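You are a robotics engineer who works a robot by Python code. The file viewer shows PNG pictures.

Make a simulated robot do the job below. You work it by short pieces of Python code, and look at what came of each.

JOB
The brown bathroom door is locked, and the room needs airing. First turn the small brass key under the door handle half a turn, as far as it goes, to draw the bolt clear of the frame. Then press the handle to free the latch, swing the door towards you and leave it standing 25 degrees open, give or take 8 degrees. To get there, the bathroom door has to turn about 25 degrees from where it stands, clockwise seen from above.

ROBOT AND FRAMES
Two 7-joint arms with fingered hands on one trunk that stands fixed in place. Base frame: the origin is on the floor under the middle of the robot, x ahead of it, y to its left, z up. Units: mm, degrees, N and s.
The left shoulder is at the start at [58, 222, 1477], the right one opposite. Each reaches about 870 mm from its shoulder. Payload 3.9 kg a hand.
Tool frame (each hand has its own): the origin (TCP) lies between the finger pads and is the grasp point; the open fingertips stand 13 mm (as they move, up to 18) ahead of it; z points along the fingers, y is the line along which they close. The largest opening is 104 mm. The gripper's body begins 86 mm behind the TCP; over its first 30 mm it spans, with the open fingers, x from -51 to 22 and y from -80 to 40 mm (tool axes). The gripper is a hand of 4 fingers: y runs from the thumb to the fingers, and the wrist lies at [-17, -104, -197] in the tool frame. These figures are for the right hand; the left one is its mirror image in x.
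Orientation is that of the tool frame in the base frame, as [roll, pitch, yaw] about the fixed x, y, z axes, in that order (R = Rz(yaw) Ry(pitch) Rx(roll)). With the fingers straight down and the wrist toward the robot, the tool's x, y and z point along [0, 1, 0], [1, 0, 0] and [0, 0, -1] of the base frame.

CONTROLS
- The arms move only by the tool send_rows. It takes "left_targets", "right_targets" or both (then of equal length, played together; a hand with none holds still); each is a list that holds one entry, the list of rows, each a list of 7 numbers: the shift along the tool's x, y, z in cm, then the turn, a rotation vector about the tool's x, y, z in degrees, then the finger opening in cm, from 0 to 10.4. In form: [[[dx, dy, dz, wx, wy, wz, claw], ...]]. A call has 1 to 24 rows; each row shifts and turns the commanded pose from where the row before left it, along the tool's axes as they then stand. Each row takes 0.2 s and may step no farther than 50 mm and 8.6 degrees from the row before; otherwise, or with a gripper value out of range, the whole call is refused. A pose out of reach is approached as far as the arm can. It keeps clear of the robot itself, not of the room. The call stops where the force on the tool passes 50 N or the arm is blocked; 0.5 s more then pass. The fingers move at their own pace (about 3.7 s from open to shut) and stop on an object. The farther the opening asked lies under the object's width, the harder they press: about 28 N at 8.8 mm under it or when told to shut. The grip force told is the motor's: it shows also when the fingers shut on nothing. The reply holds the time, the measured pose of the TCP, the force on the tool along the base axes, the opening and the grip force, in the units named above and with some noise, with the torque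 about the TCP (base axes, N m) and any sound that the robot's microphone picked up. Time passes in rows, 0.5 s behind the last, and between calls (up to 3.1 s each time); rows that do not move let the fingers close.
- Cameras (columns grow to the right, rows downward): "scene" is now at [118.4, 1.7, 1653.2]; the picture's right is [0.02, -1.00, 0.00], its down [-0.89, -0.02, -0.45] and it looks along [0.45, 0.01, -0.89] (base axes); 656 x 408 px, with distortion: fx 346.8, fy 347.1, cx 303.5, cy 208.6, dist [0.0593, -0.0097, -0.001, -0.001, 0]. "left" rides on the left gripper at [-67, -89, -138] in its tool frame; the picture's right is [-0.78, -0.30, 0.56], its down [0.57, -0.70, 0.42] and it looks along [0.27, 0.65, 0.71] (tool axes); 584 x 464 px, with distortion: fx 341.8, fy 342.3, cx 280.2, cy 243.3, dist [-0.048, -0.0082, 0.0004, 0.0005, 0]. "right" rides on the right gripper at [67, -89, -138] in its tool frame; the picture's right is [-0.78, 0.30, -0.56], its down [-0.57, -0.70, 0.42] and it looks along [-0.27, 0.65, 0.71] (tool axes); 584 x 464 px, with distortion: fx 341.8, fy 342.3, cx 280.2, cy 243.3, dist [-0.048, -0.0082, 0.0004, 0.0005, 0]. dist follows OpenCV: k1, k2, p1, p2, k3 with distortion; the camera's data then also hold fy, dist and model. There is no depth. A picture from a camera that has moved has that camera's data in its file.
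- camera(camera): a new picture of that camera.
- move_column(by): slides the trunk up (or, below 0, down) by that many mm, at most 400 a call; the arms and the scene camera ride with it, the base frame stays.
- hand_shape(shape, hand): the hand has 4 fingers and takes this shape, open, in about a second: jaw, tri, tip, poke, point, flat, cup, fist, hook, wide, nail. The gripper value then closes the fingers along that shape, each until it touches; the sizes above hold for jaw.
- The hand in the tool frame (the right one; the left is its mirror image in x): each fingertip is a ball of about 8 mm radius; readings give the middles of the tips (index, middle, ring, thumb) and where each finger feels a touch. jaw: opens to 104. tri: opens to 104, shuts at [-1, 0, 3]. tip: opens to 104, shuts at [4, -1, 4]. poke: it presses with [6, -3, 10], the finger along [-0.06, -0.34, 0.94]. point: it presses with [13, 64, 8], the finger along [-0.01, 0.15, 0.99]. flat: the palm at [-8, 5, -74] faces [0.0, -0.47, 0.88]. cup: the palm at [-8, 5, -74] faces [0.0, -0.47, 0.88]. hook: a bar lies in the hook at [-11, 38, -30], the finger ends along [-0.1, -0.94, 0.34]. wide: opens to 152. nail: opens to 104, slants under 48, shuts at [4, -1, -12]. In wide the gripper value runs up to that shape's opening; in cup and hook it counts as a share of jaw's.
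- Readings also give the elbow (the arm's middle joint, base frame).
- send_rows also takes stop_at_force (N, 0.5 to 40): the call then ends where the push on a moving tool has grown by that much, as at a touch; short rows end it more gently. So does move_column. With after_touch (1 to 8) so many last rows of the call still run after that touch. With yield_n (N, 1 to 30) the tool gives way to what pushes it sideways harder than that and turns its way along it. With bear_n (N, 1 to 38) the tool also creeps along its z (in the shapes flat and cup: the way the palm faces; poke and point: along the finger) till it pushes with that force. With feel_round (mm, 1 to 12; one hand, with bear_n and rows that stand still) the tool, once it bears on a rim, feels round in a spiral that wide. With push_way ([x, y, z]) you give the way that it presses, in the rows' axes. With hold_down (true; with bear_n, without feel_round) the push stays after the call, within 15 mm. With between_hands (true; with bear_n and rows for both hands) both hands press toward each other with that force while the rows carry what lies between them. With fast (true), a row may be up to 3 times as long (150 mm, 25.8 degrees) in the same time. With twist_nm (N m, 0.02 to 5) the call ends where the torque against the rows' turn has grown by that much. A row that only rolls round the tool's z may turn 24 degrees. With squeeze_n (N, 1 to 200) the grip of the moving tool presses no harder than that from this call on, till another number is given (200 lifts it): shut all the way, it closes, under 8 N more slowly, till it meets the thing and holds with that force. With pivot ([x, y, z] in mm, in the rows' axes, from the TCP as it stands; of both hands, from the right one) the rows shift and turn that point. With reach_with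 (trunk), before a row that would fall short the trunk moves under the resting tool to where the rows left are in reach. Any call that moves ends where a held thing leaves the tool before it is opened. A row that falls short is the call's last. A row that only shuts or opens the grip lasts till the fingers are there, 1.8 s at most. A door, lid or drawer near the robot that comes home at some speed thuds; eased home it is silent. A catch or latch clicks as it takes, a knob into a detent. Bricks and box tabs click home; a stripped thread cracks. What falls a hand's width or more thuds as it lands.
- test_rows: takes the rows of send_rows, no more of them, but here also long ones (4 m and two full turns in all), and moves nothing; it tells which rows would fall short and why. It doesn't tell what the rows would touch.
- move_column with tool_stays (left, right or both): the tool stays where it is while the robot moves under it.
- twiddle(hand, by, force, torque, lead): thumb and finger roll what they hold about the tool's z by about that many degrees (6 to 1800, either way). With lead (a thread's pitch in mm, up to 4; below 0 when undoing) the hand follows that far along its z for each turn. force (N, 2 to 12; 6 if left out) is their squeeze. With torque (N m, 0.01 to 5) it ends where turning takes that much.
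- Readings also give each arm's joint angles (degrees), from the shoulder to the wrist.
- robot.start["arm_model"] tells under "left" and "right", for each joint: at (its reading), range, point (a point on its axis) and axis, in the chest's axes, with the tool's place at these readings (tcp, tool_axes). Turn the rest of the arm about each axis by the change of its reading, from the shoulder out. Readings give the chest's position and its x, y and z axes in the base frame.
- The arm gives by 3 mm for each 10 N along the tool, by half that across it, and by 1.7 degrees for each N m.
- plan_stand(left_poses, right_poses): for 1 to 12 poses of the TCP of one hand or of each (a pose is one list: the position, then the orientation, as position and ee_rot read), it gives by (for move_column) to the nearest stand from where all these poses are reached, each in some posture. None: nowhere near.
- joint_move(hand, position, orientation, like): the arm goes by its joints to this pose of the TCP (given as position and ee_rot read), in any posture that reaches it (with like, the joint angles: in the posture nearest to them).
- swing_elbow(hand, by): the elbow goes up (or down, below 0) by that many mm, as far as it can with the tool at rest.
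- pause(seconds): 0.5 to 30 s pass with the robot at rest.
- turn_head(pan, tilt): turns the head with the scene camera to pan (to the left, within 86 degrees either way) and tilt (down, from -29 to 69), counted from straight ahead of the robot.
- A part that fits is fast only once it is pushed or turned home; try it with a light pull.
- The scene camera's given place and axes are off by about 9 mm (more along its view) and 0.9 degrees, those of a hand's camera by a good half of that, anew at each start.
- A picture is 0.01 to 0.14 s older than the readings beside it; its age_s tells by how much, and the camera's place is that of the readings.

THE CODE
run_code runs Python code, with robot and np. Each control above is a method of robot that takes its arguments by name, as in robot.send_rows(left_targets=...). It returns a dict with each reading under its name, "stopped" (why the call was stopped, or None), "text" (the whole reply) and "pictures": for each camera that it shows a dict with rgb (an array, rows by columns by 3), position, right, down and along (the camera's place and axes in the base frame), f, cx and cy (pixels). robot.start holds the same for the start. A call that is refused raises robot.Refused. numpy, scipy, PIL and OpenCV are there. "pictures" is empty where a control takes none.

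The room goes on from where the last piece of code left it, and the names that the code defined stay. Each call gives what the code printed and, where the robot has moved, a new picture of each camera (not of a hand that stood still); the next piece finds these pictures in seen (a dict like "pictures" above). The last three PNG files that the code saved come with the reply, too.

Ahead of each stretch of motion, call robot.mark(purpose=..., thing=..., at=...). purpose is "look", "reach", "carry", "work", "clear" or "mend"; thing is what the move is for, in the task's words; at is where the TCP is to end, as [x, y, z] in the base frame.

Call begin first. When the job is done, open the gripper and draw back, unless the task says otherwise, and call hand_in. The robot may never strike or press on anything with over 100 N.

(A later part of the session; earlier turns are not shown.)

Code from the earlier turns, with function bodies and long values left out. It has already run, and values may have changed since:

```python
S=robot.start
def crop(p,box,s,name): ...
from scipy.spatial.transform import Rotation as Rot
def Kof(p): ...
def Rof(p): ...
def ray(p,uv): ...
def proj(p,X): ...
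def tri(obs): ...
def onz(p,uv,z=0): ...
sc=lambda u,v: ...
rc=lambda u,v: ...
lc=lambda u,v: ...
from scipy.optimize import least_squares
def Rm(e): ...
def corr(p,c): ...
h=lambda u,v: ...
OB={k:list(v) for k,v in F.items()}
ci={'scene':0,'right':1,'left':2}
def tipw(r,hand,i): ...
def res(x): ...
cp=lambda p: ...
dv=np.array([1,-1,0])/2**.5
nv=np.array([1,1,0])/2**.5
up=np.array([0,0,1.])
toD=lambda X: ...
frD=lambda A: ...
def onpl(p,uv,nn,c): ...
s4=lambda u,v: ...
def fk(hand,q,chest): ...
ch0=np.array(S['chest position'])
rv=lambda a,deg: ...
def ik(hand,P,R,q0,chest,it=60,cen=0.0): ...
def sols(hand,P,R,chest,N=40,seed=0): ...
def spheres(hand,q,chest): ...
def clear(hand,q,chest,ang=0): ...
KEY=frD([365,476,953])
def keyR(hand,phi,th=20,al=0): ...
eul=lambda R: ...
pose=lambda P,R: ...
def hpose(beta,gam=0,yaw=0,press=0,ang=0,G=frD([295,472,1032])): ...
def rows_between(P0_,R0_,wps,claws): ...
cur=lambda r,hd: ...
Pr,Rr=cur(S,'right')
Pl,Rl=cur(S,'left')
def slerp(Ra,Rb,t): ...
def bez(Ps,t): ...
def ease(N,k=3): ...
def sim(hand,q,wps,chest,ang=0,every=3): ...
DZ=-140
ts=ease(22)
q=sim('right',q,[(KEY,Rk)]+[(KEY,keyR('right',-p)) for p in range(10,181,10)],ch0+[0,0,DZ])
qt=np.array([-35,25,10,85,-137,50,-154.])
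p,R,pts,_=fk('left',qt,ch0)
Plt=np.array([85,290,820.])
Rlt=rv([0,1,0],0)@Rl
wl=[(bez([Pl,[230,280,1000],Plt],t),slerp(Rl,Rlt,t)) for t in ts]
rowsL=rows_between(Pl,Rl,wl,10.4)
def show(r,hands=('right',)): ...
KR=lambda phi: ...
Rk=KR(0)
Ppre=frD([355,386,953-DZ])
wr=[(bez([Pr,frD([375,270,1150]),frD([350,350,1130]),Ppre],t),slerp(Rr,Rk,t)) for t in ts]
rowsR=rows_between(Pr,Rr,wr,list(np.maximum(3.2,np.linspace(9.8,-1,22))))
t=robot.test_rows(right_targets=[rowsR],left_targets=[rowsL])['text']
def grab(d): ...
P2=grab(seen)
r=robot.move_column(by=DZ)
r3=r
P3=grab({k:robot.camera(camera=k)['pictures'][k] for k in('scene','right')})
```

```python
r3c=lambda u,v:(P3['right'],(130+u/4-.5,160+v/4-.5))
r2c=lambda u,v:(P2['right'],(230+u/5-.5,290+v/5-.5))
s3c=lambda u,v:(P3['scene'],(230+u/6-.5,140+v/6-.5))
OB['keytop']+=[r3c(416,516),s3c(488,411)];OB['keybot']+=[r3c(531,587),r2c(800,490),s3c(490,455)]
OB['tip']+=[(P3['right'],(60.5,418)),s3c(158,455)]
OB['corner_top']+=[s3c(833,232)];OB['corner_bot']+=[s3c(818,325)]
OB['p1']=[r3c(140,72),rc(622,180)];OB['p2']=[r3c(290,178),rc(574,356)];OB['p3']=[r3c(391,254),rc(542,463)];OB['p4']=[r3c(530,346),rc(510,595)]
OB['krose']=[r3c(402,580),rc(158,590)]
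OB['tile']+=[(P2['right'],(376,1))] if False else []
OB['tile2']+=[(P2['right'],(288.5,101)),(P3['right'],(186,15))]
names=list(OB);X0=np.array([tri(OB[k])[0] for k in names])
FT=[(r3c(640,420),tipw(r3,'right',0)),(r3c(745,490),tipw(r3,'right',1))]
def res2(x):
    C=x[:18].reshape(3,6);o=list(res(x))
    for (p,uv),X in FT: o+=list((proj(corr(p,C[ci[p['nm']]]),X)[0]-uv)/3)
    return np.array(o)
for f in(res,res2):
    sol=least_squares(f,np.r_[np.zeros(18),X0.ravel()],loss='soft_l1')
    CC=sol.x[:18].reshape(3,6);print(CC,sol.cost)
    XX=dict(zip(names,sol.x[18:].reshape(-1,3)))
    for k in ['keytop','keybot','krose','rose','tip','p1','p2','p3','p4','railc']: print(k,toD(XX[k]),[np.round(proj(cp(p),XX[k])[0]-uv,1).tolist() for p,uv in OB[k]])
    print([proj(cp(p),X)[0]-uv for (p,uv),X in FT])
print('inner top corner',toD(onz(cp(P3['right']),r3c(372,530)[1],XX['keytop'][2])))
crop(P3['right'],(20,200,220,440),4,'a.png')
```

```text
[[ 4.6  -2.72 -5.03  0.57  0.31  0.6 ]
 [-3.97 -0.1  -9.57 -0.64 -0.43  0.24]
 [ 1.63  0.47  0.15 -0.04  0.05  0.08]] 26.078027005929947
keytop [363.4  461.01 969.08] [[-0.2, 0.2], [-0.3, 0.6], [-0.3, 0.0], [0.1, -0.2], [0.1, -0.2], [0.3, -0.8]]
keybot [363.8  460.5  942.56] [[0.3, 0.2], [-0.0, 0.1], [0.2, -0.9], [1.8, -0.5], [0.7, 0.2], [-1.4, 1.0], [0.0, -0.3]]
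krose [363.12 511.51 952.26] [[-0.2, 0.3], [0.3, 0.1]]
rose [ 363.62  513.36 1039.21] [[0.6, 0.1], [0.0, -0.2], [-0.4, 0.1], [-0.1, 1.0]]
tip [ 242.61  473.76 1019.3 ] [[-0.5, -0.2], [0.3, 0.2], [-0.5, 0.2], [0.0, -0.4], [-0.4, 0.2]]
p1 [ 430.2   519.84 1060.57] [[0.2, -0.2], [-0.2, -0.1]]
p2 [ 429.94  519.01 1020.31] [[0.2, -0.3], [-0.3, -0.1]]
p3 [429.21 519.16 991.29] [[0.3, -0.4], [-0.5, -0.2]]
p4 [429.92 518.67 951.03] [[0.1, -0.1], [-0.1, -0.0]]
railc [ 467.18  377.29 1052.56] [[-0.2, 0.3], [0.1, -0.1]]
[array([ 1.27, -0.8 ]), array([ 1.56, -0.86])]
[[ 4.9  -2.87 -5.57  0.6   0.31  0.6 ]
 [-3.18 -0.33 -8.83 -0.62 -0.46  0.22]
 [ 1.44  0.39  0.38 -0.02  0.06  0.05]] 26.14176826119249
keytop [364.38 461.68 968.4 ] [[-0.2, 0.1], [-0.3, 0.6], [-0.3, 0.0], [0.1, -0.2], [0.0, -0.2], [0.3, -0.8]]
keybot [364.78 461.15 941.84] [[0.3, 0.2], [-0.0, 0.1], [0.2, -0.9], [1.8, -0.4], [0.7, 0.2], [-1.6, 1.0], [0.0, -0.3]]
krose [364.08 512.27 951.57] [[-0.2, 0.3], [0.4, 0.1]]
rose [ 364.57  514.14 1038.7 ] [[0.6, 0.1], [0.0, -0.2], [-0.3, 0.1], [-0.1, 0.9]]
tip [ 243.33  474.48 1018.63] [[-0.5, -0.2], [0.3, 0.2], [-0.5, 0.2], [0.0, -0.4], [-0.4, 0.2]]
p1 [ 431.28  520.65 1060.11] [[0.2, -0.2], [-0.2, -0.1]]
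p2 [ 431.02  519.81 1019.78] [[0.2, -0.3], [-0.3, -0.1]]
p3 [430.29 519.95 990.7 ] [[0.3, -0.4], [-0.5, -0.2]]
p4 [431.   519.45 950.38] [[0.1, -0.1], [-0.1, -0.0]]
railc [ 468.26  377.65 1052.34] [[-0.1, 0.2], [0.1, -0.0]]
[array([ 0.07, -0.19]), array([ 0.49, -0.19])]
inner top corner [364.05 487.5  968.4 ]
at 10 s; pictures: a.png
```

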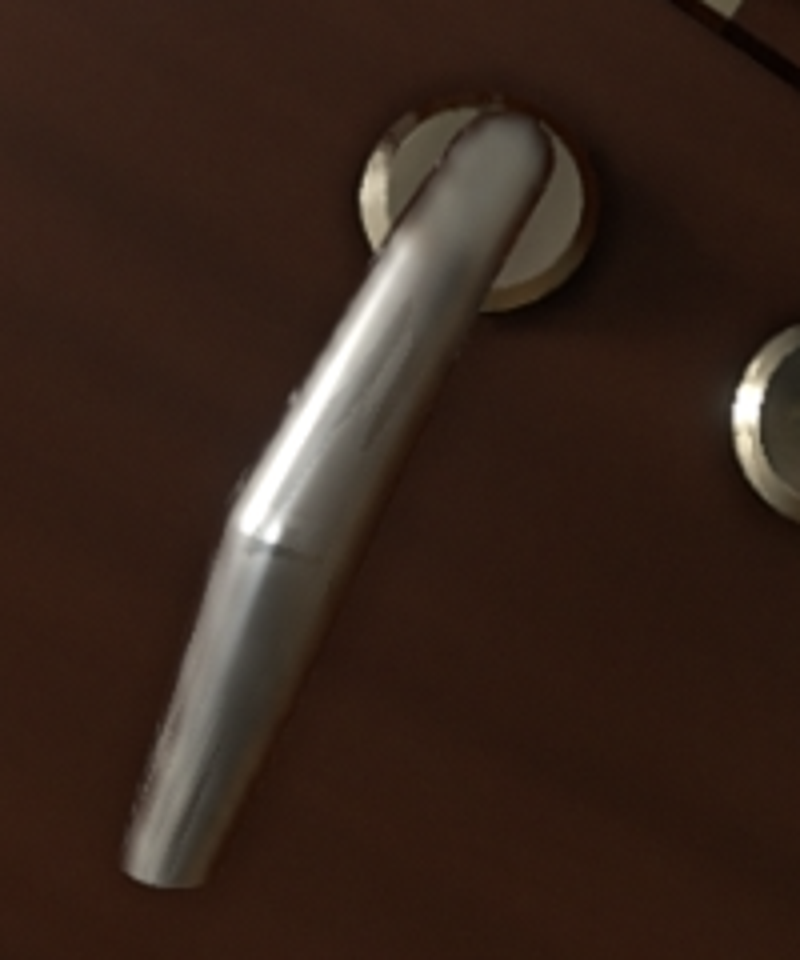

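```python
K=frD([364.5,474.5,955]);Cp=np.array([-1,-.5,3.5])
kp=lambda phi,K=K:(K-KR(phi)@Cp,KR(phi))
P,R=cur(r,'right');Pg,Rg=kp(0)
w=[(bez([P,Pg-40*nv,Pg],t),slerp(R,Rg,t)) for t in ease(8)]
full=w+[kp(-p) for p in range(12,193,12)]
print(robot.test_rows(right_targets=[rows_between(P,R,full,3.2)])['text'])
sim('right',r['right_joint angles'],full,np.array(r['chest position']))
robot.mark(purpose="reach",thing="small brass key",at=Pg.tolist())
r=robot.send_rows(right_targets=[rows_between(P,R,w,2.6)]);show(r);r4=r
P4=grab({k:robot.camera(camera=k)['pictures'][k] for k in('scene','right')})
print(toD(Pg),[(proj(cp(P4['right']),XX[k])[0]+.5-[200,190])*5 for k in('keytop','keybot','krose')])
crop(P4['right'],(200,190,380,370),5,'b.png')
crop(P4['scene'],(260,160,380,280),8,'c.png')
```

```text
every row is in reach
right fingertips at the last pose, as now bent (base frame): [[587.0, 99.0, 941.0], [584.0, 102.0, 961.0], [578.0, 104.0, 981.0], [601.0, 55.0, 959.0]]
2 [361. 415. 955.] [-11.  -5. -29.  87.  13.  10.  68.] 0.0 {'rail': (32, 'hand'), 'red': (211, 'upper'), 'rad': (72, 'hand'), 'door': (161, 'hand')}
5 [366. 458. 956.] [ -4. -10. -27.  79.  14.  10.  66.] 0.0 {'rail': (27, 'hand'), 'red': (209, 'upper'), 'rad': (67, 'hand'), 'door': (118, 'hand')}
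8 [366. 471. 956.] [ -0. -11. -26.  74.  10.  16.  59.] 0.0 {'rail': (22, 'hand'), 'red': (208, 'upper'), 'rad': (62, 'hand'), 'door': (105, 'hand')}
11 [365. 471. 957.] [  3.  -8. -27.  68.  -1.  29.  39.] 0.0 {'rail': (23, 'hand'), 'red': (206, 'upper'), 'rad': (63, 'hand'), 'door': (103, 'hand')}
14 [363. 471. 957.] [  6.  -4. -28.  64. -13.  36.  18.] 0.0 {'rail': (44, 'hand'), 'red': (201, 'upper'), 'rad': (84, 'hand'), 'door': (101, 'hand')}
17 [363. 472. 956.] [  8.  -1. -30.  64. -26.  38.  -3.] 0.0 {'rail': (31, 'wrist'), 'red': (194, 'upper'), 'rad': (71, 'wrist'), 'door': (98, 'hand')}
20 [362. 472. 955.] [  8.   3. -31.  67. -39.  35. -23.] 0.0 {'rail': (29, 'wrist'), 'red': (187, 'upper'), 'rad': (69, 'wrist'), 'door': (96, 'hand')}
23 [363. 472. 954.] [  8.   6. -33.  70. -54.  27. -42.] 0.0 {'rail': (37, 'cam'), 'red': (182, 'upper'), 'rad': (77, 'cam'), 'door': (96, 'hand')}
t 12.2 stopped None
right D [364.73 471.36 956.2 ] pos [591.2, 75.4, 956.2] rot [-76.8, -89.8, -43.1] 
 F(D) [ 0.42  0.   -0.9 ] T(D) [-0.01  0.01  0.  ] w 23.7 ff 0.1 
 q [-0.4, -7.6, -28.4, 80.8, 39.8, 8.4, 43.9] elbow [ 188.51  -55.3  1049.7 ] 
 tips [[9.6, 19.5, 4.4], [-10.3, 21.3, 4.6], [-31.5, 20.8, -0.1], [-0.4, -21.4, 3.0]]
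chest [0.9, 0.6, 1332.9] {"right joints allow a turn about the tool's z of": [0.0, -70.0]}
[365.89 471.25 956.  ] [array([414.61, 502.47]), array([616.88, 633.1 ]), array([334.56, 613.53])]
at 12 s; pictures: scene, right, b.png, c.png
```

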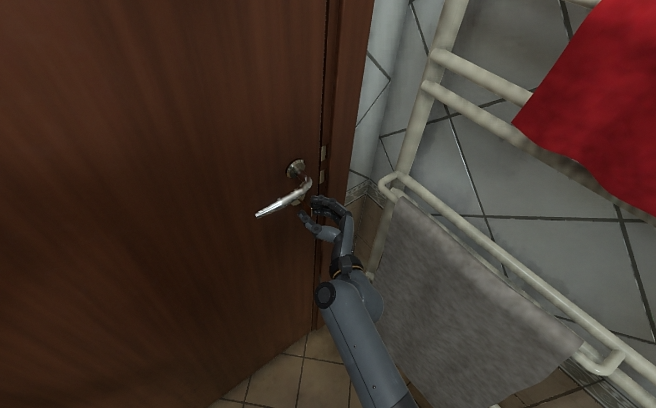

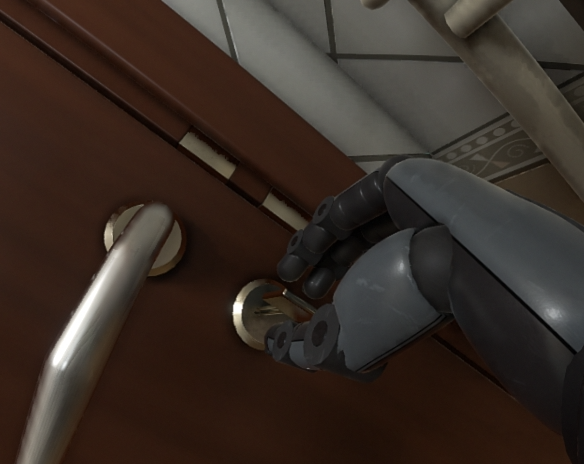

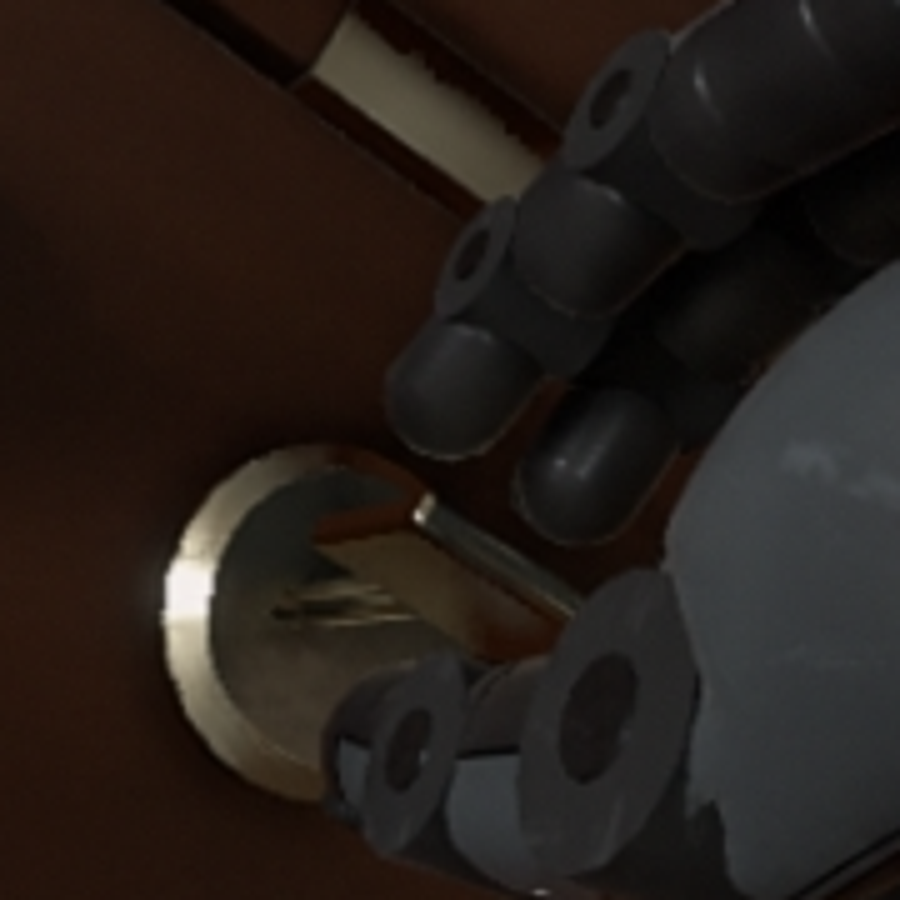

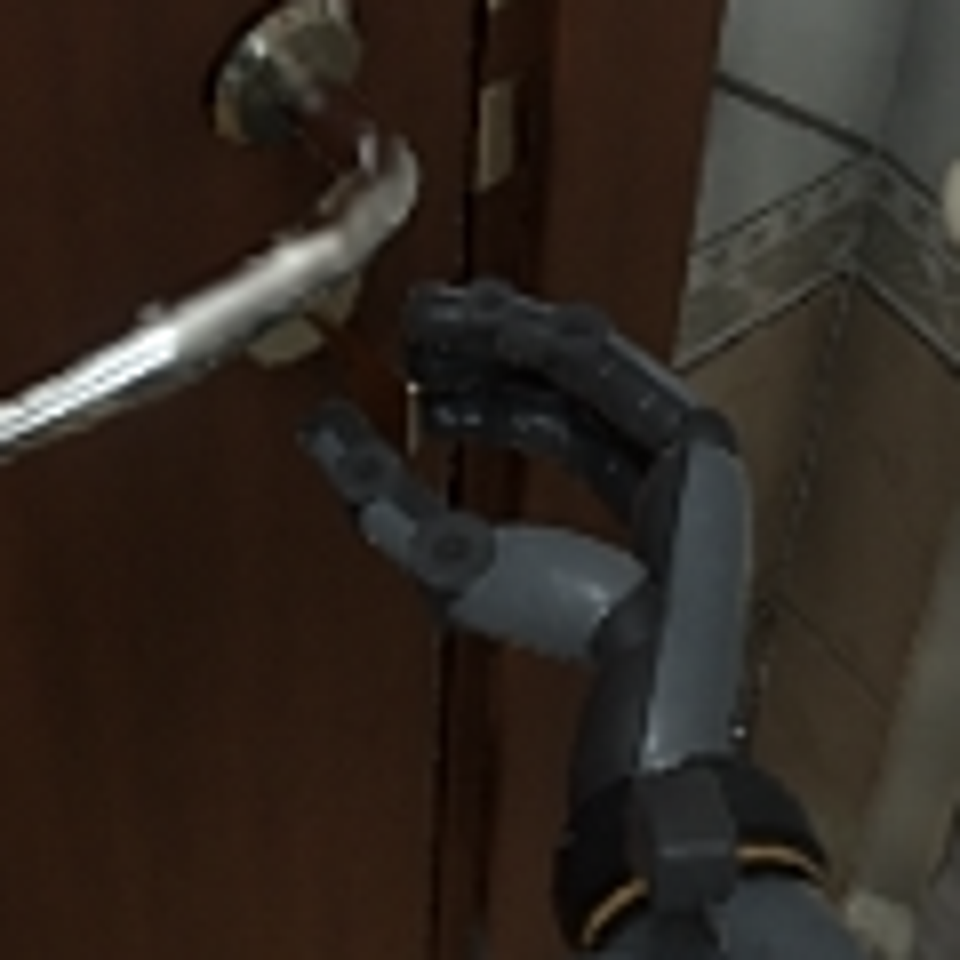

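```python
r4c=lambda u,v:(P4['right'],(200+u/5-.5,190+v/5-.5))
OB['keytop']+=[r4c(424,510)];OB['p3']+=[r4c(311,72)];OB['krose']=[r3c(402,580),r4c(350,620)]
names=list(OB);X0=np.array([XX[k] for k in names])
sol=least_squares(res2,np.r_[CC.ravel(),X0.ravel()],loss='soft_l1')
CC=sol.x[:18].reshape(3,6);XX=dict(zip(names,sol.x[18:].reshape(-1,3)));print(CC)
for k in ['keytop','keybot','krose','rose','tip']: print(k,toD(XX[k]))
kc=toD((XX['keytop']+XX['keybot'])/2);print(kc)
K=frD([kc[0],kc[1]+13,kc[2]-.3])
P,R=cur(r,'right');Pg,Rg=kp(0,K);print(toD(Pg-P));assert np.linalg.norm(Pg-P)<4
w=[(Pg,R)]*4
r=robot.send_rows(right_targets=[rows_between(P,R,w,0)]);show(r);print(r['text'])
```

```text
[[ 3.34 -3.4  -4.57  0.52  0.43  0.61]
 [-4.25 -1.2  -9.49 -0.78 -0.35  0.14]
 [ 1.24  0.33  0.56 -0.03  0.18  0.05]]
keytop [363.78 460.76 968.68]
keybot [364.13 460.11 942.75]
krose [360.36 497.6  955.73]
rose [ 363.89  513.1  1039.14]
tip [ 242.93  473.62 1019.33]
[363.95 460.43 955.72]
[ 0.61 -1.18  0.22]
t 13.4 stopped None
right D [365.01 470.08 955.6 ] pos [590.5, 74.3, 955.6] rot [-76.8, -89.8, -43.1] 
 F(D) [-0.85  1.56  0.3 ] T(D) [ 0.03  0.03 -0.02] w 0.0 ff 28.2 
 q [-0.5, -7.6, -28.3, 80.9, 39.7, 8.3, 43.9] elbow [ 188.51  -55.3  1049.7 ] 
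 tips [[6.8, 7.3, 3.1], [-10.9, 6.9, 4.0], [-29.5, 4.1, 0.8], [0.7, -12.3, 3.3]]
chest [0.9, 0.3, 1332.9] {'left_mean force': [-0.1, -0.23, 0.0], 'right_mean force': [-0.02, -0.26, 0.35], 'right_touch': [[6.3, 0.5, 5.8], [-11.5, 0.9, 5.9], None, [0.1, -4.4, 1.1]], "right joints allow a turn about the tool's z of": [0.0, -70.0]}
t: 13.4
left_position: [86.3, 288.6, 679.8]
left_ee_rot: [-180.0, 0.0, 90.0]
left_contact_force: [0.0, -0.6, 0.0]
left_mean force: [-0.1, -0.23, 0.0]
left_torque: [0.0, 0.01, 0.0]
left_grip_width: 103.6
left_finger_force: 0.0
left_shape: jaw
left_fingertips: [[-11.6, 58.9, 3.4], [11.2, 59.5, 4.7], [34.3, 60.4, 0.2], [-0.5, -60.4, 1.2]]
left_joint angles: [-55.5, 33.7, -13.9, 91.1, -164.4, -6.4, -169.9]
left_elbow: [-157.3, 346.6, 1188.7]
right_position: [590.5, 74.3, 955.6]
right_ee_rot: [-76.8, -89.8, -43.1]
right_contact_force: [0.5, 1.7, 0.3]
right_mean force: [-0.02, -0.26, 0.35]
right_torque: [0.04, 0.0, -0.02]
right_grip_width: 0.0
right_finger_force: 28.2
right_shape: jaw
right_fingertips: [[6.8, 7.3, 3.1], [-10.9, 6.9, 4.0], [-29.5, 4.1, 0.8], [0.7, -12.3, 3.3]]
right_touch: [[6.3, 0.5, 5.8], [-11.5, 0.9, 5.9], -, [0.1, -4.4, 1.1]]
right_joint angles: [-0.5, -7.6, -28.3, 80.9, 39.7, 8.3, 43.9]
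right_elbow: [94.2, -172.4, 1049.7]
right joints allow a turn about the tool's z of: [0.0, -70.0]
trunk travel left (down, up): [-786.0, 154.0]
chest position: [0.9, 0.3, 1332.9]
chest axes: [[1.0, -0.0002, 0.0], [0.0002, 1.0, 0.0002], [0.0, -0.0002, 1.0]]
head pan, tilt: [10.0, 52.0]
at 13 s; pictures: scene, right
```

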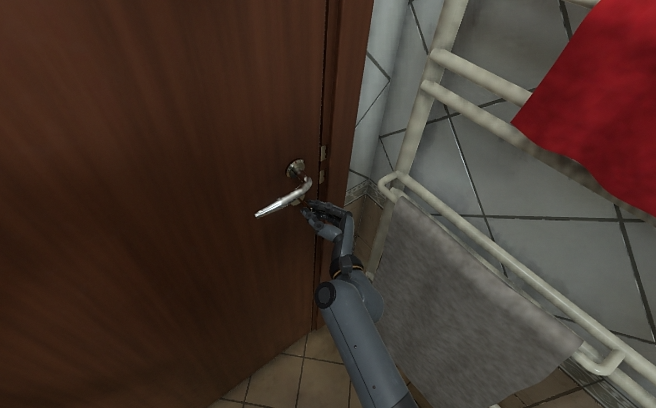

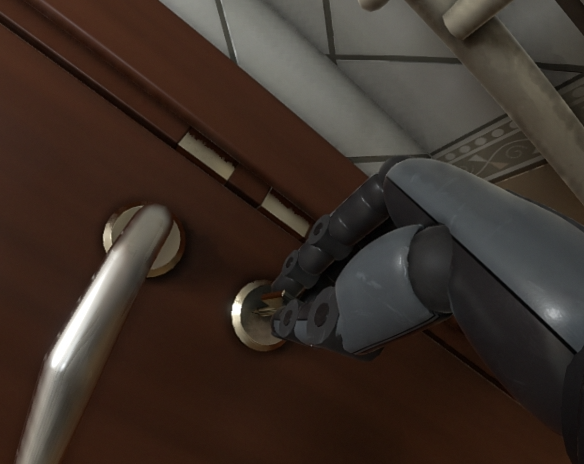

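```python
P,R=cur(r,'right')
K=frD([362.0,472.7,955.4]);Cp=R.T@(K-P);print(Cp)
dR=KR(0).T@R
def kp(phi): Rr_=KR(phi)@dR;return K-Rr_@Cp,Rr_
def kphi(r):
    R=cur(r,'right')[1];ps=np.arange(30,-220,-.5)
    return ps[np.argmin([Rot.from_matrix(kp(p)[1].T@R).magnitude() for p in ps])]
robot.mark(purpose="work",thing="small brass key",at=kp(-180)[0].tolist())
w=[kp(-p) for p in(3,6,10,14,18,22,26,30,35,40)]
r=robot.send_rows(right_targets=[rows_between(*kp(0),w,0)],twist_nm=0.4);show(r);print(kphi(r))
def look(n=5):
    global PX
    PX=grab({k:robot.camera(camera=k)['pictures'][k] for k in('scene','right')})
    crop(PX['right'],(200,190,380,370),n,'b.png');crop(PX['scene'],(260,130,400,270),6,'c.png')
look()
```

```text
[-0.21 -2.22  3.31]
t 16.9 stopped stopped in row 10 (right hand): the torque grew by the amount asked; the commanded pose is now the measured one
right D [366.71 469.24 955.2 ] pos [591.1, 72.5, 955.2] rot [109.9, -58.3, 129.1] 
 F(D) [ 0.57 -0.28 -4.8 ] T(D) [ 0.05  0.4  -0.21] w 0.0 ff 27.5 
 q [4.9, 0.8, -36.6, 77.2, 38.8, 22.5, 24.2] elbow [ 231.44  -62.72 1046.  ] 
 tips [[6.7, 9.4, 4.5], [-11.3, -0.7, -0.1], [-29.7, 1.0, 0.6], [3.3, -10.2, 2.4]]
chest [2.0, 0.4, 1333.2] {'right_touch': [[9.2, 4.6, 5.8], [-7.0, -4.9, 6.9], None, [-1.0, -5.6, 2.4]], "right joints allow a turn about the tool's z of": [10.0, -240.0], 'stopped in row 10 (right hand)': 'the torque grew by the amount asked; the commanded pose is now the measured one'}
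-32.0
at 17 s; pictures: scene, right, b.png, c.png
```

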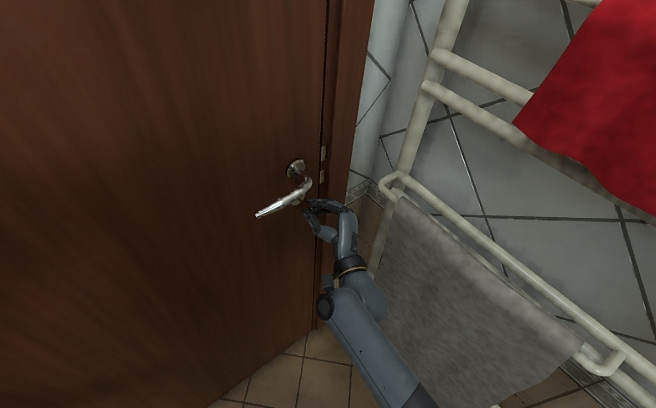

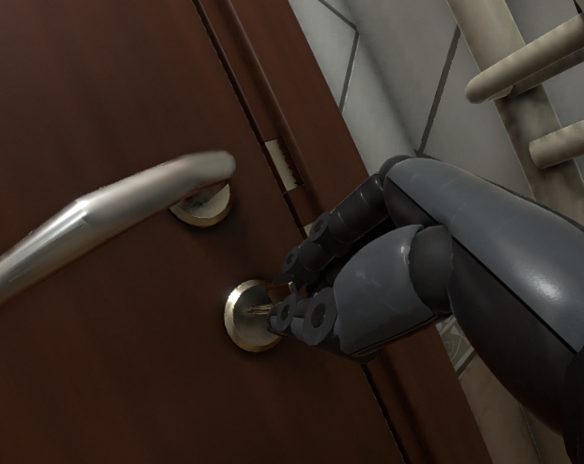

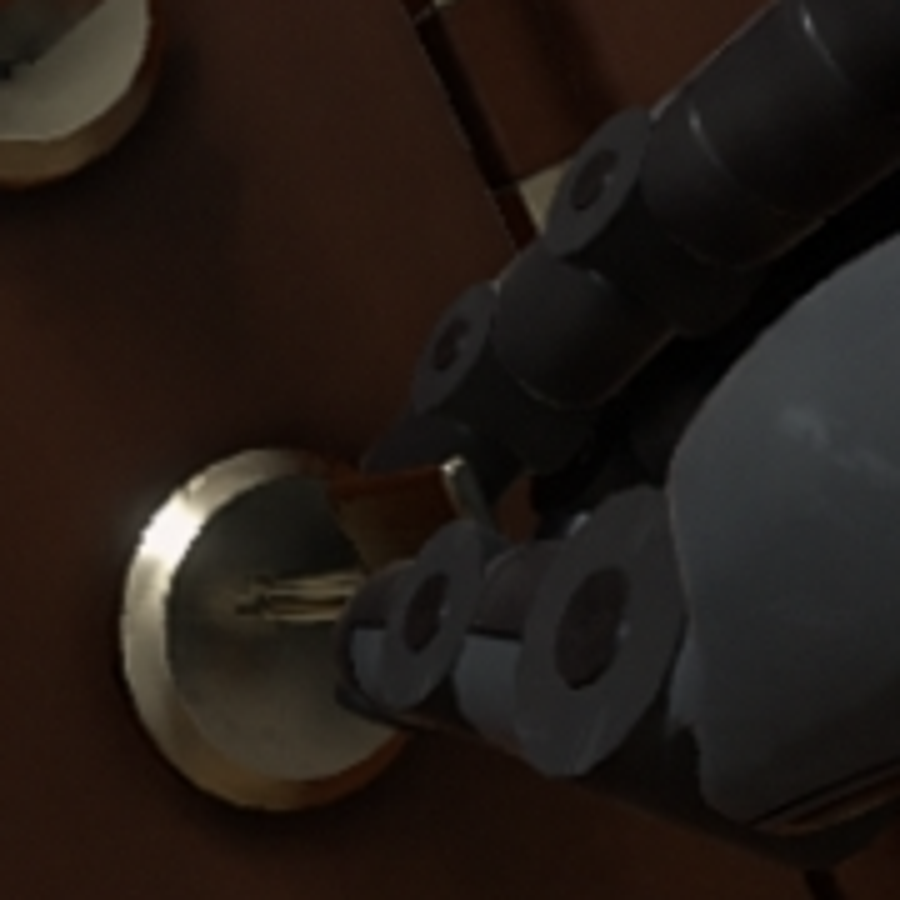

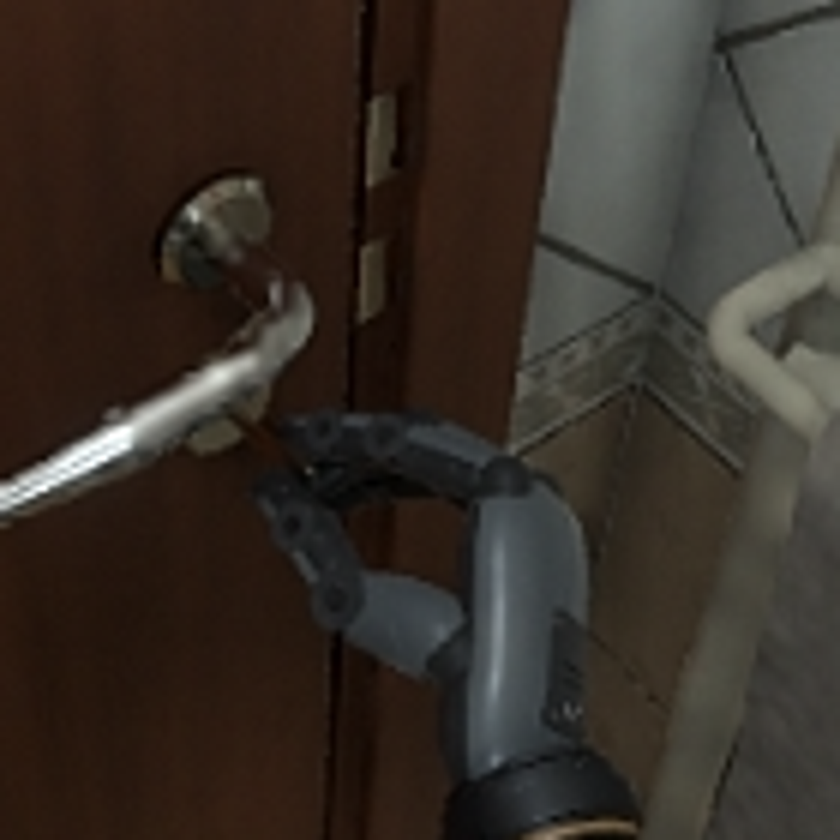

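```python
P,R=cur(r,'right')
ph=list(range(-24,201,10));full=[kp(p) for p in ph]
print(robot.test_rows(right_targets=[rows_between(P,R,full,0)])['text'])
q=r['right_joint angles'];ch=np.array(r['chest position'])
for p in range(-28,205,4):
    q,e=ik('right',*kp(p),q,ch)
    if p%20==0: print(p,q.round(),round(e,3),clear('right',q,ch))
```

```text
every row is in reach
right fingertips at the last pose, as now bent (base frame): [[586.0, 92.0, 953.0], [588.0, 77.0, 968.0], [591.0, 75.0, 987.0], [592.0, 72.0, 952.0]]
-20 [  3.  -0. -35.  80.  43.  18.  30.] 0.001 {'rail': (21, 'hand'), 'red': (200, 'upper'), 'rad': (61, 'hand'), 'door': (105, 'hand')}
0 [ -0.  -6. -29.  83.  50.   8.  36.] 0.0 {'rail': (27, 'hand'), 'red': (207, 'upper'), 'rad': (67, 'hand'), 'door': (106, 'hand')}
20 [ -5. -16. -20.  85.  52.  -6.  41.] 0.0 {'rail': (30, 'hand'), 'red': (208, 'upper'), 'rad': (70, 'hand'), 'door': (105, 'hand')}
40 [ -7. -23. -15.  86.  40. -15.  64.] 0.0 {'rail': (39, 'hand'), 'red': (209, 'upper'), 'rad': (79, 'hand'), 'door': (103, 'hand')}
60 [ -7. -23. -16.  87.  32. -21.  91.] 0.001 {'rail': (45, 'cam'), 'red': (209, 'upper'), 'rad': (85, 'cam'), 'door': (101, 'hand')}
80 [ -7. -23. -16.  89.  33. -28. 109.] 0.0 {'rail': (27, 'cam'), 'red': (209, 'upper'), 'rad': (67, 'cam'), 'door': (100, 'hand')}
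100 [ -6. -23. -14.  90.  37. -36. 125.] 0.0 {'rail': (15, 'cam'), 'red': (209, 'upper'), 'rad': (55, 'cam'), 'door': (98, 'hand')}
120 [ -5. -23. -12.  91.  44. -42. 139.] 0.001 {'rail': (13, 'cam'), 'red': (208, 'upper'), 'rad': (53, 'cam'), 'door': (97, 'hand')}
140 [ -4. -23.  -9.  91.  52. -48. 152.] 0.001 {'rail': (19, 'cam'), 'red': (201, 'fore'), 'rad': (59, 'cam'), 'door': (96, 'hand')}
160 [ -2. -23.  -5.  90.  60. -52. 166.] 0.001 {'rail': (34, 'cam'), 'red': (196, 'fore'), 'rad': (74, 'cam'), 'door': (96, 'hand')}
180 [  1. -23.   1.  85.  72. -56. 172.] 0.055 {'rail': (44, 'fore'), 'red': (207, 'upper'), 'rad': (84, 'fore'), 'door': (95, 'hand')}
200 [  6. -23.   8.  74.  88. -59. 172.] 0.161 {'rail': (33, 'fore'), 'red': (205, 'upper'), 'rad': (73, 'fore'), 'door': (86, 'hand')}
at 17 s; pictures: scene
```

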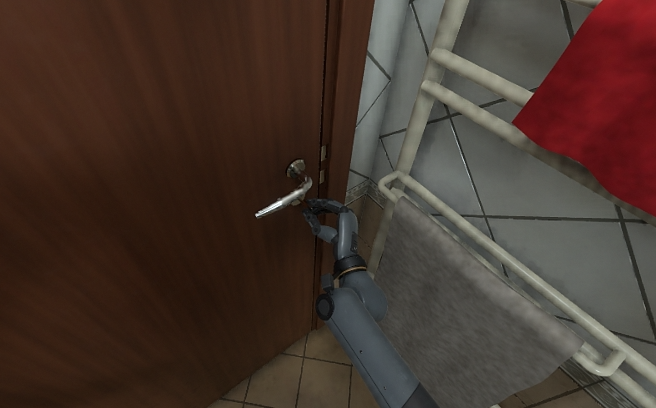

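```python
P,R=cur(r,'right')
w=[kp(p) for p in(-27,-20,-13,-6,0)]
r=robot.send_rows(right_targets=[rows_between(P,R,w,0)]);show(r)
w=[kp(p) for p in(4,9,15,21,27,33,39,45)]
r=robot.send_rows(right_targets=[rows_between(*cur(r,'right'),w,0)],twist_nm=0.35);show(r);print(kphi(r))
print(clear('right',r['right_joint angles'],np.array(r['chest position'])))
look()
```

```text
t 18.2 stopped None
right D [364.02 470.37 957.4 ] pos [590.0, 75.2, 957.4] rot [117.1, -89.6, 123.1] 
 F(D) [ 2.33 -1.06 -2.6 ] T(D) [-0.14  0.03 -0.19] w 0.0 ff 27.7 
 q [0.4, -4.8, -29.4, 83.3, 54.3, 7.8, 31.4] elbow [ 194.95  -60.03 1050.1 ] 
 tips [[7.5, 5.8, 3.5], [-11.3, 6.2, 1.4], [-29.7, 1.0, 0.6], [-3.2, -9.9, 2.3]]
chest [1.8, 0.1, 1333.5] {'right_touch': [[7.3, 1.0, 4.3], [-9.7, 1.6, 7.3], None, [-3.9, -4.0, -0.2]], "right joints allow a turn about the tool's z of": [0.0, -70.0]}
t 21.4 stopped None
right D [364.87 469.8  955.4 ] pos [590.2, 74.2, 955.4] rot [-70.3, -45.0, -49.7] 
 F(D) [4.17 0.21 4.1 ] T(D) [-0.19 -0.05 -0.16] w 0.0 ff 28.2 
 q [19.6, 21.3, -49.4, 88.4, 137.9, 23.0, 27.8] elbow [ 346.27  -78.42 1079.3 ] 
 tips [[7.6, 5.1, 4.1], [-10.9, 5.2, 1.5], [-29.7, 1.0, 0.6], [-0.1, -10.0, 2.8]]
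chest [-0.5, -0.3, 1333.8] {'right_touch': [[7.4, 0.8, 4.7], [-10.1, 0.3, 8.7], None, [-0.2, -5.4, 0.3]], "right joints allow a turn about the tool's z of": [20.0, -70.0]}
30.0
{'rail': (41, 'hand'), 'red': (132, 'upper'), 'rad': (81, 'hand'), 'door': (103, 'hand')}
at 21 s; pictures: scene, right, b.png, c.png
```

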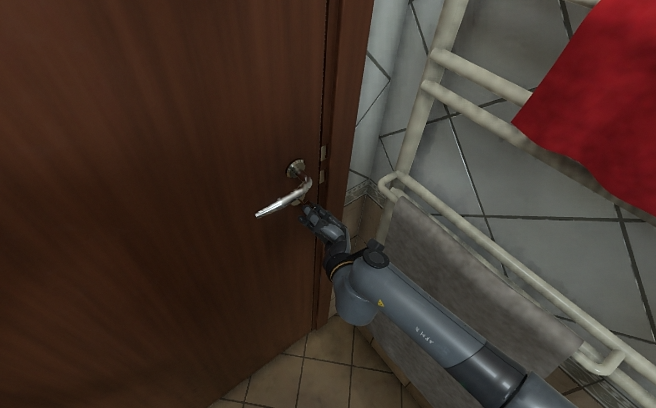

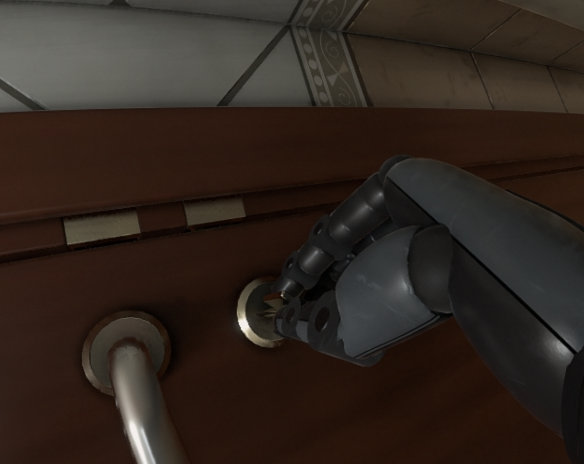

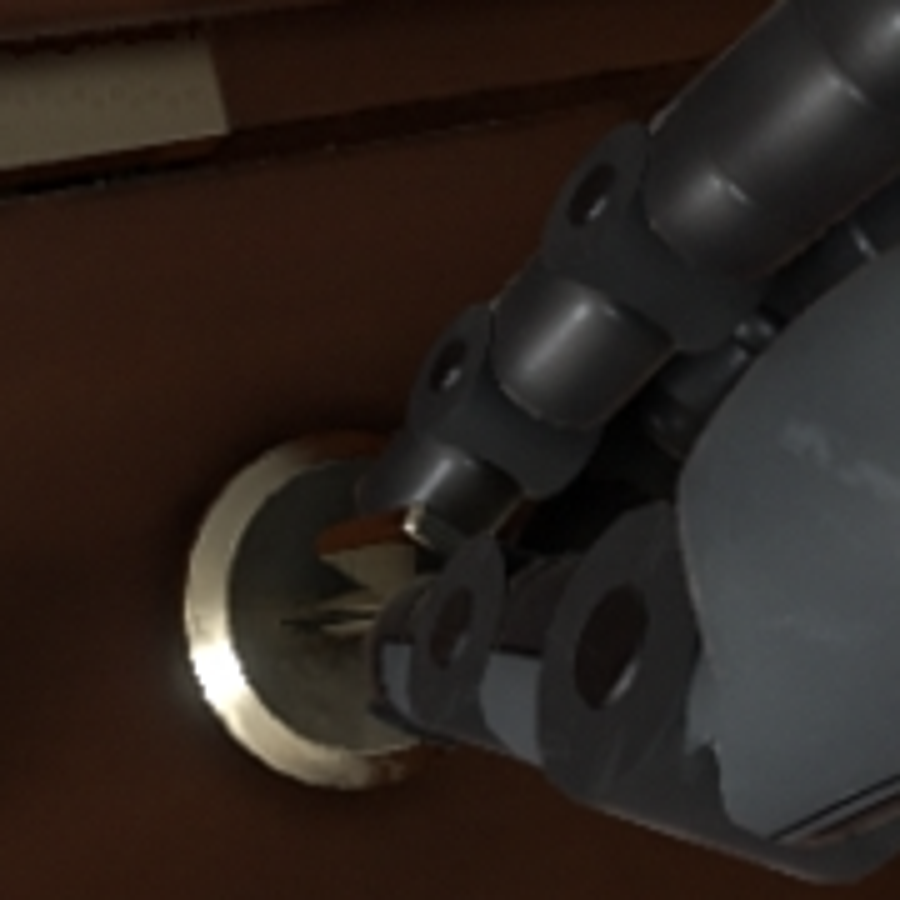

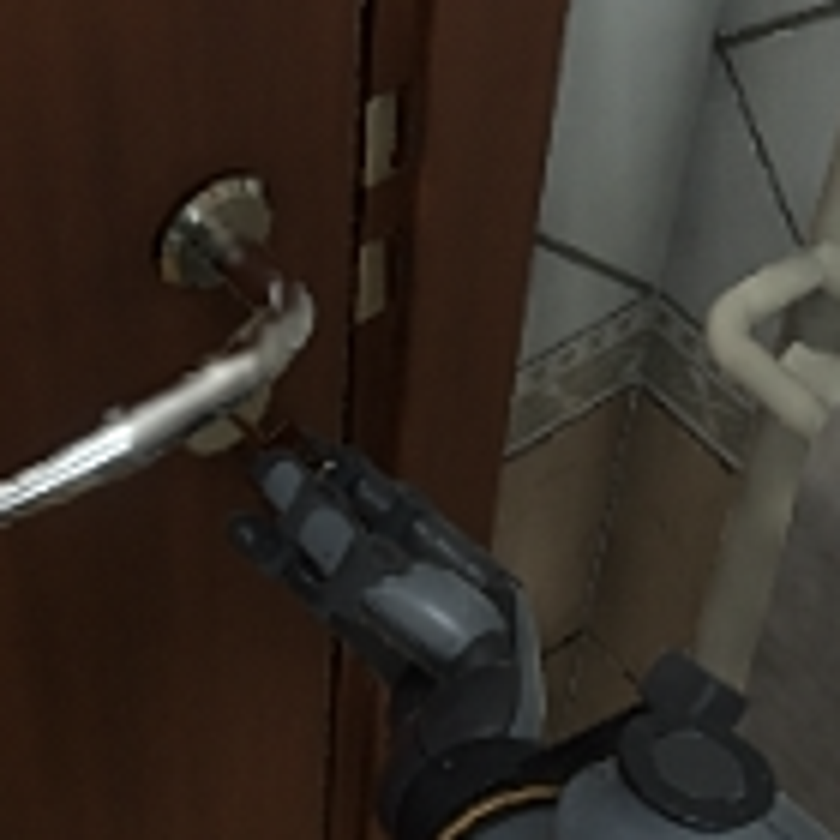

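```python
def kphi(r):
    R=cur(r,'right')[1];ps=np.arange(-40,230,.5)
    return ps[np.argmin([Rot.from_matrix(kp(p)[1].T@R).magnitude() for p in ps])]
print(kphi(r))
q=r['right_joint angles'];ch=np.array(r['chest position'])
for p in range(48,205,2):
    q,e=ik('right',*kp(p),q,ch)
    if p%10==0: print(p,q.round(),round(e,3),toD(fk('right',q,ch)[2][3]).round(),clear('right',q,ch))
```

```text
45.0
50 [ 19.  21. -49.  88. 141.  22.  30.] 0.0 [ 348.  -77. 1079.] {'rail': (46, 'hand'), 'red': (132, 'upper'), 'rad': (86, 'hand'), 'door': (102, 'hand')}
60 [ 20.  22. -49.  88. 149.  20.  33.] 0.0 [ 354.  -77. 1083.] {'rail': (45, 'cam'), 'red': (127, 'upper'), 'rad': (85, 'cam'), 'door': (101, 'hand')}
70 [ 22.  23. -49.  87. 157.  18.  37.] 0.0 [ 361.  -76. 1087.] {'rail': (35, 'cam'), 'red': (121, 'upper'), 'rad': (75, 'cam'), 'door': (100, 'hand')}
80 [ 23.  25. -50.  87. 164.  15.  42.] 0.0 [ 369.  -75. 1092.] {'rail': (27, 'cam'), 'red': (114, 'upper'), 'rad': (67, 'cam'), 'door': (100, 'hand')}
90 [ 27.  27. -55.  87. 164.  15.  57.] 0.0 [ 387.  -69. 1105.] {'rail': (17, 'elbow'), 'red': (96, 'upper'), 'rad': (57, 'elbow'), 'door': (99, 'hand')}
100 [ 30.  29. -58.  88. 164.  13.  70.] 0.0 [ 399.  -65. 1115.] {'rail': (9, 'elbow'), 'red': (84, 'upper'), 'rad': (46, 'upper'), 'door': (98, 'hand')}
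110 [ 31.  30. -59.  88. 164.  11.  82.] 0.0 [ 406.  -63. 1122.] {'rail': (4, 'elbow'), 'red': (76, 'upper'), 'rad': (39, 'upper'), 'door': (97, 'hand')}
120 [ 32.  31. -60.  88. 164.   7.  93.] 0.0 [ 410.  -63. 1125.] {'rail': (2, 'elbow'), 'red': (73, 'upper'), 'rad': (35, 'upper'), 'door': (97, 'hand')}
130 [ 32.  31. -59.  87. 164.   4. 102.] 0.0 [ 410.  -64. 1125.] {'rail': (0, 'elbow'), 'red': (73, 'upper'), 'rad': (34, 'elbow'), 'door': (97, 'hand')}
140 [ 31.  31. -58.  87. 164.  -0. 111.] 0.0 [ 408.  -66. 1123.] {'rail': (-1, 'elbow'), 'red': (75, 'upper'), 'rad': (34, 'elbow'), 'door': (96, 'hand')}
150 [ 30.  31. -56.  86. 164.  -4. 119.] 0.0 [ 404.  -69. 1119.] {'rail': (-2, 'elbow'), 'red': (80, 'upper'), 'rad': (35, 'elbow'), 'door': (96, 'hand')}
160 [ 28.  30. -53.  85. 164.  -8. 127.] 0.0 [ 399.  -71. 1114.] {'rail': (-1, 'elbow'), 'red': (86, 'upper'), 'rad': (37, 'elbow'), 'door': (96, 'hand')}
170 [ 27.  29. -51.  83. 164. -12. 135.] 0.0 [ 392.  -74. 1108.] {'rail': (1, 'elbow'), 'red': (93, 'upper'), 'rad': (40, 'elbow'), 'door': (96, 'hand')}
180 [ 25.  27. -48.  82. 164. -16. 142.] 0.0 [ 383.  -75. 1102.] {'rail': (5, 'elbow'), 'red': (101, 'upper'), 'rad': (45, 'elbow'), 'door': (97, 'hand')}
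190 [ 23.  25. -46.  81. 164. -20. 150.] 0.0 [ 374.  -76. 1095.] {'rail': (8, 'fore'), 'red': (109, 'upper'), 'rad': (48, 'fore'), 'door': (97, 'hand')}
200 [ 21.  24. -43.  79. 164. -23. 157.] 0.0 [ 364.  -77. 1089.] {'rail': (5, 'fore'), 'red': (118, 'upper'), 'rad': (45, 'fore'), 'door': (97, 'hand')}
at 21 s; pictures: none, as the robot has not moved
```

```python
def swing(hand,q,ch,dz):
    q=np.array(q,float);P,R,pts,_=fk(hand,q,ch);z1=pts[3][2]+dz
    for i in range(400):
        p,Rc,pts,axs=fk(hand,q,ch)
        if (pts[3][2]-z1)*np.sign(dz)>=0: break
        J=np.vstack([np.cross(axs,p-pts).T/300,axs.T]);n_=np.linalg.svd(J)[2][-1]
        s=np.sign((fk(hand,q+n_*.1,ch)[2][3][2]-pts[3][2])*dz)
        q,_=ik(hand,P,R,q+s*n_*.7,ch)
    return q
def kp2(phi,pit=0,yw=0):
    s=np.clip((phi-45)/35,0,1)
    Rr_=rv(up,yw*s)@rv(dv,-pit*s)@KR(phi)@dR;return K-Rr_@Cp,Rr_
for dz,pit,yw in((0,0,0),(0,5,0),(0,8,0),(0,12,0),(-12,0,0),(-22,0,0),(-28,0,0),(-22,5,0),(0,8,-3)):
    q=swing('right',r['right_joint angles'],ch,dz) if dz else np.array(r['right_joint angles'])
    print((dz,pit,yw),q.round(),toD(fk('right',q,ch)[2][3]).round())
    for p in range(48,197,2):
        q,e=ik('right',*kp2(p,pit,yw),q,ch)
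        if p in(80,110,140,170,190): print('    ',p,q.round(),round(e,3),toD(fk('right',q,ch)[2][3]).round(),clear('right',q,ch)['rail'])
```

```text
(0, 0, 0) [ 20.  21. -49.  88. 138.  23.  28.] [ 348.  -77. 1080.]
     80 [ 23.  25. -50.  87. 164.  15.  42.] 0.0 [ 369.  -75. 1092.] (27, 'cam')
     110 [ 31.  30. -59.  88. 164.  11.  82.] 0.0 [ 406.  -63. 1122.] (4, 'elbow')
     140 [ 31.  31. -58.  87. 164.  -0. 111.] 0.0 [ 408.  -66. 1123.] (-1, 'elbow')
     170 [ 27.  29. -51.  83. 164. -12. 135.] 0.0 [ 392.  -74. 1108.] (1, 'elbow')
     190 [ 23.  25. -46.  81. 164. -20. 150.] 0.0 [ 374.  -76. 1095.] (8, 'fore')
(0, 5, 0) [ 20.  21. -49.  88. 138.  23.  28.] [ 348.  -77. 1080.]
     80 [ 36.  31. -65.  90. 164.  26.  59.] 0.0 [ 419.  -50. 1137.] (9, 'elbow')
     110 [ 44.  35. -73.  91. 164.  19.  97.] 0.0 [ 442.  -36. 1167.] (13, 'cam')
     140 [ 40.  35. -67.  90. 164.   7. 121.] 0.0 [ 436.  -51. 1155.] (8, 'elbow')
     170 [ 32.  33. -57.  87. 164.  -5. 142.] 0.0 [ 416.  -67. 1130.] (-5, 'elbow')
     190 [ 27.  29. -50.  85. 164. -12. 156.] 0.0 [ 396.  -75. 1112.] (-3, 'elbow')
(0, 8, 0) [ 20.  21. -49.  88. 138.  23.  28.] [ 348.  -77. 1080.]
     80 [ 53.  34. -83.  92. 164.  34.  78.] 0.001 [ 452.   -7. 1196.] (27, 'cam')
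     110 [ 55.  36. -84.  93. 164.  24. 109.] 0.0 [ 459.   -9. 1207.] (13, 'cam')
     140 [ 46.  37. -73.  92. 164.  11. 129.] 0.0 [ 451.  -36. 1180.] (19, 'cam')
     170 [ 37.  35. -62.  89. 164.  -1. 147.] 0.0 [ 430.  -60. 1147.] (2, 'elbow')
     190 [ 30.  32. -54.  87. 164.  -8. 160.] 0.0 [ 410.  -71. 1124.] (-6, 'elbow')
(0, 12, 0) [ 20.  21. -49.  88. 138.  23.  28.] [ 348.  -77. 1080.]
     80 [  83.   28. -118.   93.  164.   45.  115.] 0.136 [ 448.   83. 1314.] (-3, 'cam')
     110 [  85.   25. -119.   95.  160.   38.  151.] 0.0 [ 439.   95. 1321.] (13, 'cam')
     140 [  72.   35. -103.   96.  147.   27.  172.] 0.0 [ 468.   36. 1274.] (19, 'cam')
     170 [ 46.  38. -72.  94. 150.   8. 172.] 0.001 [ 454.  -42. 1182.] (29, 'elbow')
     190 [ 36.  35. -60.  90. 159.  -1. 172.] 0.0 [ 429.  -64. 1145.] (3, 'elbow')
(-12, 0, 0) [ 15.  17. -42.  87. 143.  18.  16.] [ 323.  -82. 1067.]
     80 [ 23.  25. -50.  87. 164.  15.  42.] 0.001 [ 369.  -75. 1092.] (27, 'cam')
     110 [ 31.  30. -59.  88. 164.  11.  82.] 0.0 [ 406.  -63. 1122.] (4, 'elbow')
     140 [ 31.  31. -58.  87. 164.  -0. 111.] 0.0 [ 408.  -66. 1123.] (-1, 'elbow')
     170 [ 27.  29. -51.  83. 164. -12. 135.] 0.0 [ 392.  -74. 1108.] (1, 'elbow')
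     190 [ 23.  25. -46.  81. 164. -20. 150.] 0.0 [ 374.  -76. 1095.] (8, 'fore')
(-22, 0, 0) [ 11.  13. -35.  85. 154.  12.  -2.] [ 296.  -83. 1057.]
     80 [ 23.  25. -50.  87. 164.  15.  42.] 0.001 [ 369.  -75. 1092.] (27, 'cam')
     110 [ 31.  30. -59.  88. 164.  11.  82.] 0.0 [ 406.  -63. 1122.] (4, 'elbow')
     140 [ 31.  31. -58.  87. 164.  -0. 111.] 0.0 [ 408.  -66. 1123.] (-1, 'elbow')
     170 [ 27.  29. -51.  83. 164. -12. 135.] 0.0 [ 392.  -74. 1108.] (1, 'elbow')
     190 [ 23.  25. -46.  81. 164. -20. 150.] 0.0 [ 374.  -76. 1095.] (8, 'fore')
(-28, 0, 0) [  9.  11. -32.  83. 164.   8. -16.] [ 283.  -83. 1054.]
     80 [ 23.  25. -50.  87. 164.  15.  42.] 0.001 [ 369.  -75. 1092.] (27, 'cam')
     110 [ 31.  30. -59.  88. 164.  11.  82.] 0.0 [ 406.  -63. 1122.] (4, 'elbow')
     140 [ 31.  31. -58.  87. 164.  -0. 111.] 0.0 [ 408.  -66. 1123.] (-1, 'elbow')
     170 [ 27.  29. -51.  83. 164. -12. 135.] 0.0 [ 392.  -74. 1108.] (1, 'elbow')
     190 [ 23.  25. -46.  81. 164. -20. 150.] 0.0 [ 374.  -76. 1095.] (8, 'fore')
(-22, 5, 0) [ 11.  13. -35.  85. 154.  12.  -2.] [ 296.  -83. 1057.]
     80 [ 36.  31. -65.  90. 164.  26.  59.] 0.0 [ 419.  -50. 1137.] (9, 'elbow')
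     110 [ 44.  35. -73.  91. 164.  19.  97.] 0.0 [ 442.  -36. 1167.] (13, 'cam')
     140 [ 40.  35. -67.  90. 164.   7. 121.] 0.0 [ 436.  -51. 1155.] (8, 'elbow')
     170 [ 32.  33. -57.  87. 164.  -5. 142.] 0.0 [ 416.  -67. 1130.] (-5, 'elbow')
     190 [ 27.  29. -50.  85. 164. -12. 156.] 0.0 [ 396.  -75. 1112.] (-3, 'elbow')
(0, 8, -3) [ 20.  21. -49.  88. 138.  23.  28.] [ 348.  -77. 1080.]
     80 [ 53.  33. -84.  92. 164.  38.  80.] 0.001 [ 449.   -1. 1195.] (35, 'cam')
     110 [ 54.  35. -84.  93. 164.  29. 110.] 0.0 [ 456.   -5. 1204.] (22, 'cam')
     140 [ 45.  36. -72.  92. 164.  15. 128.] 0.0 [ 447.  -37. 1173.] (22, 'elbow')
     170 [ 35.  34. -60.  90. 164.   2. 146.] 0.0 [ 423.  -63. 1138.] (1, 'elbow')
     190 [ 28.  30. -52.  88. 164.  -5. 158.] 0.0 [ 401.  -74. 1116.] (0, 'elbow')
at 21 s; pictures: none, as the robot has not moved
```

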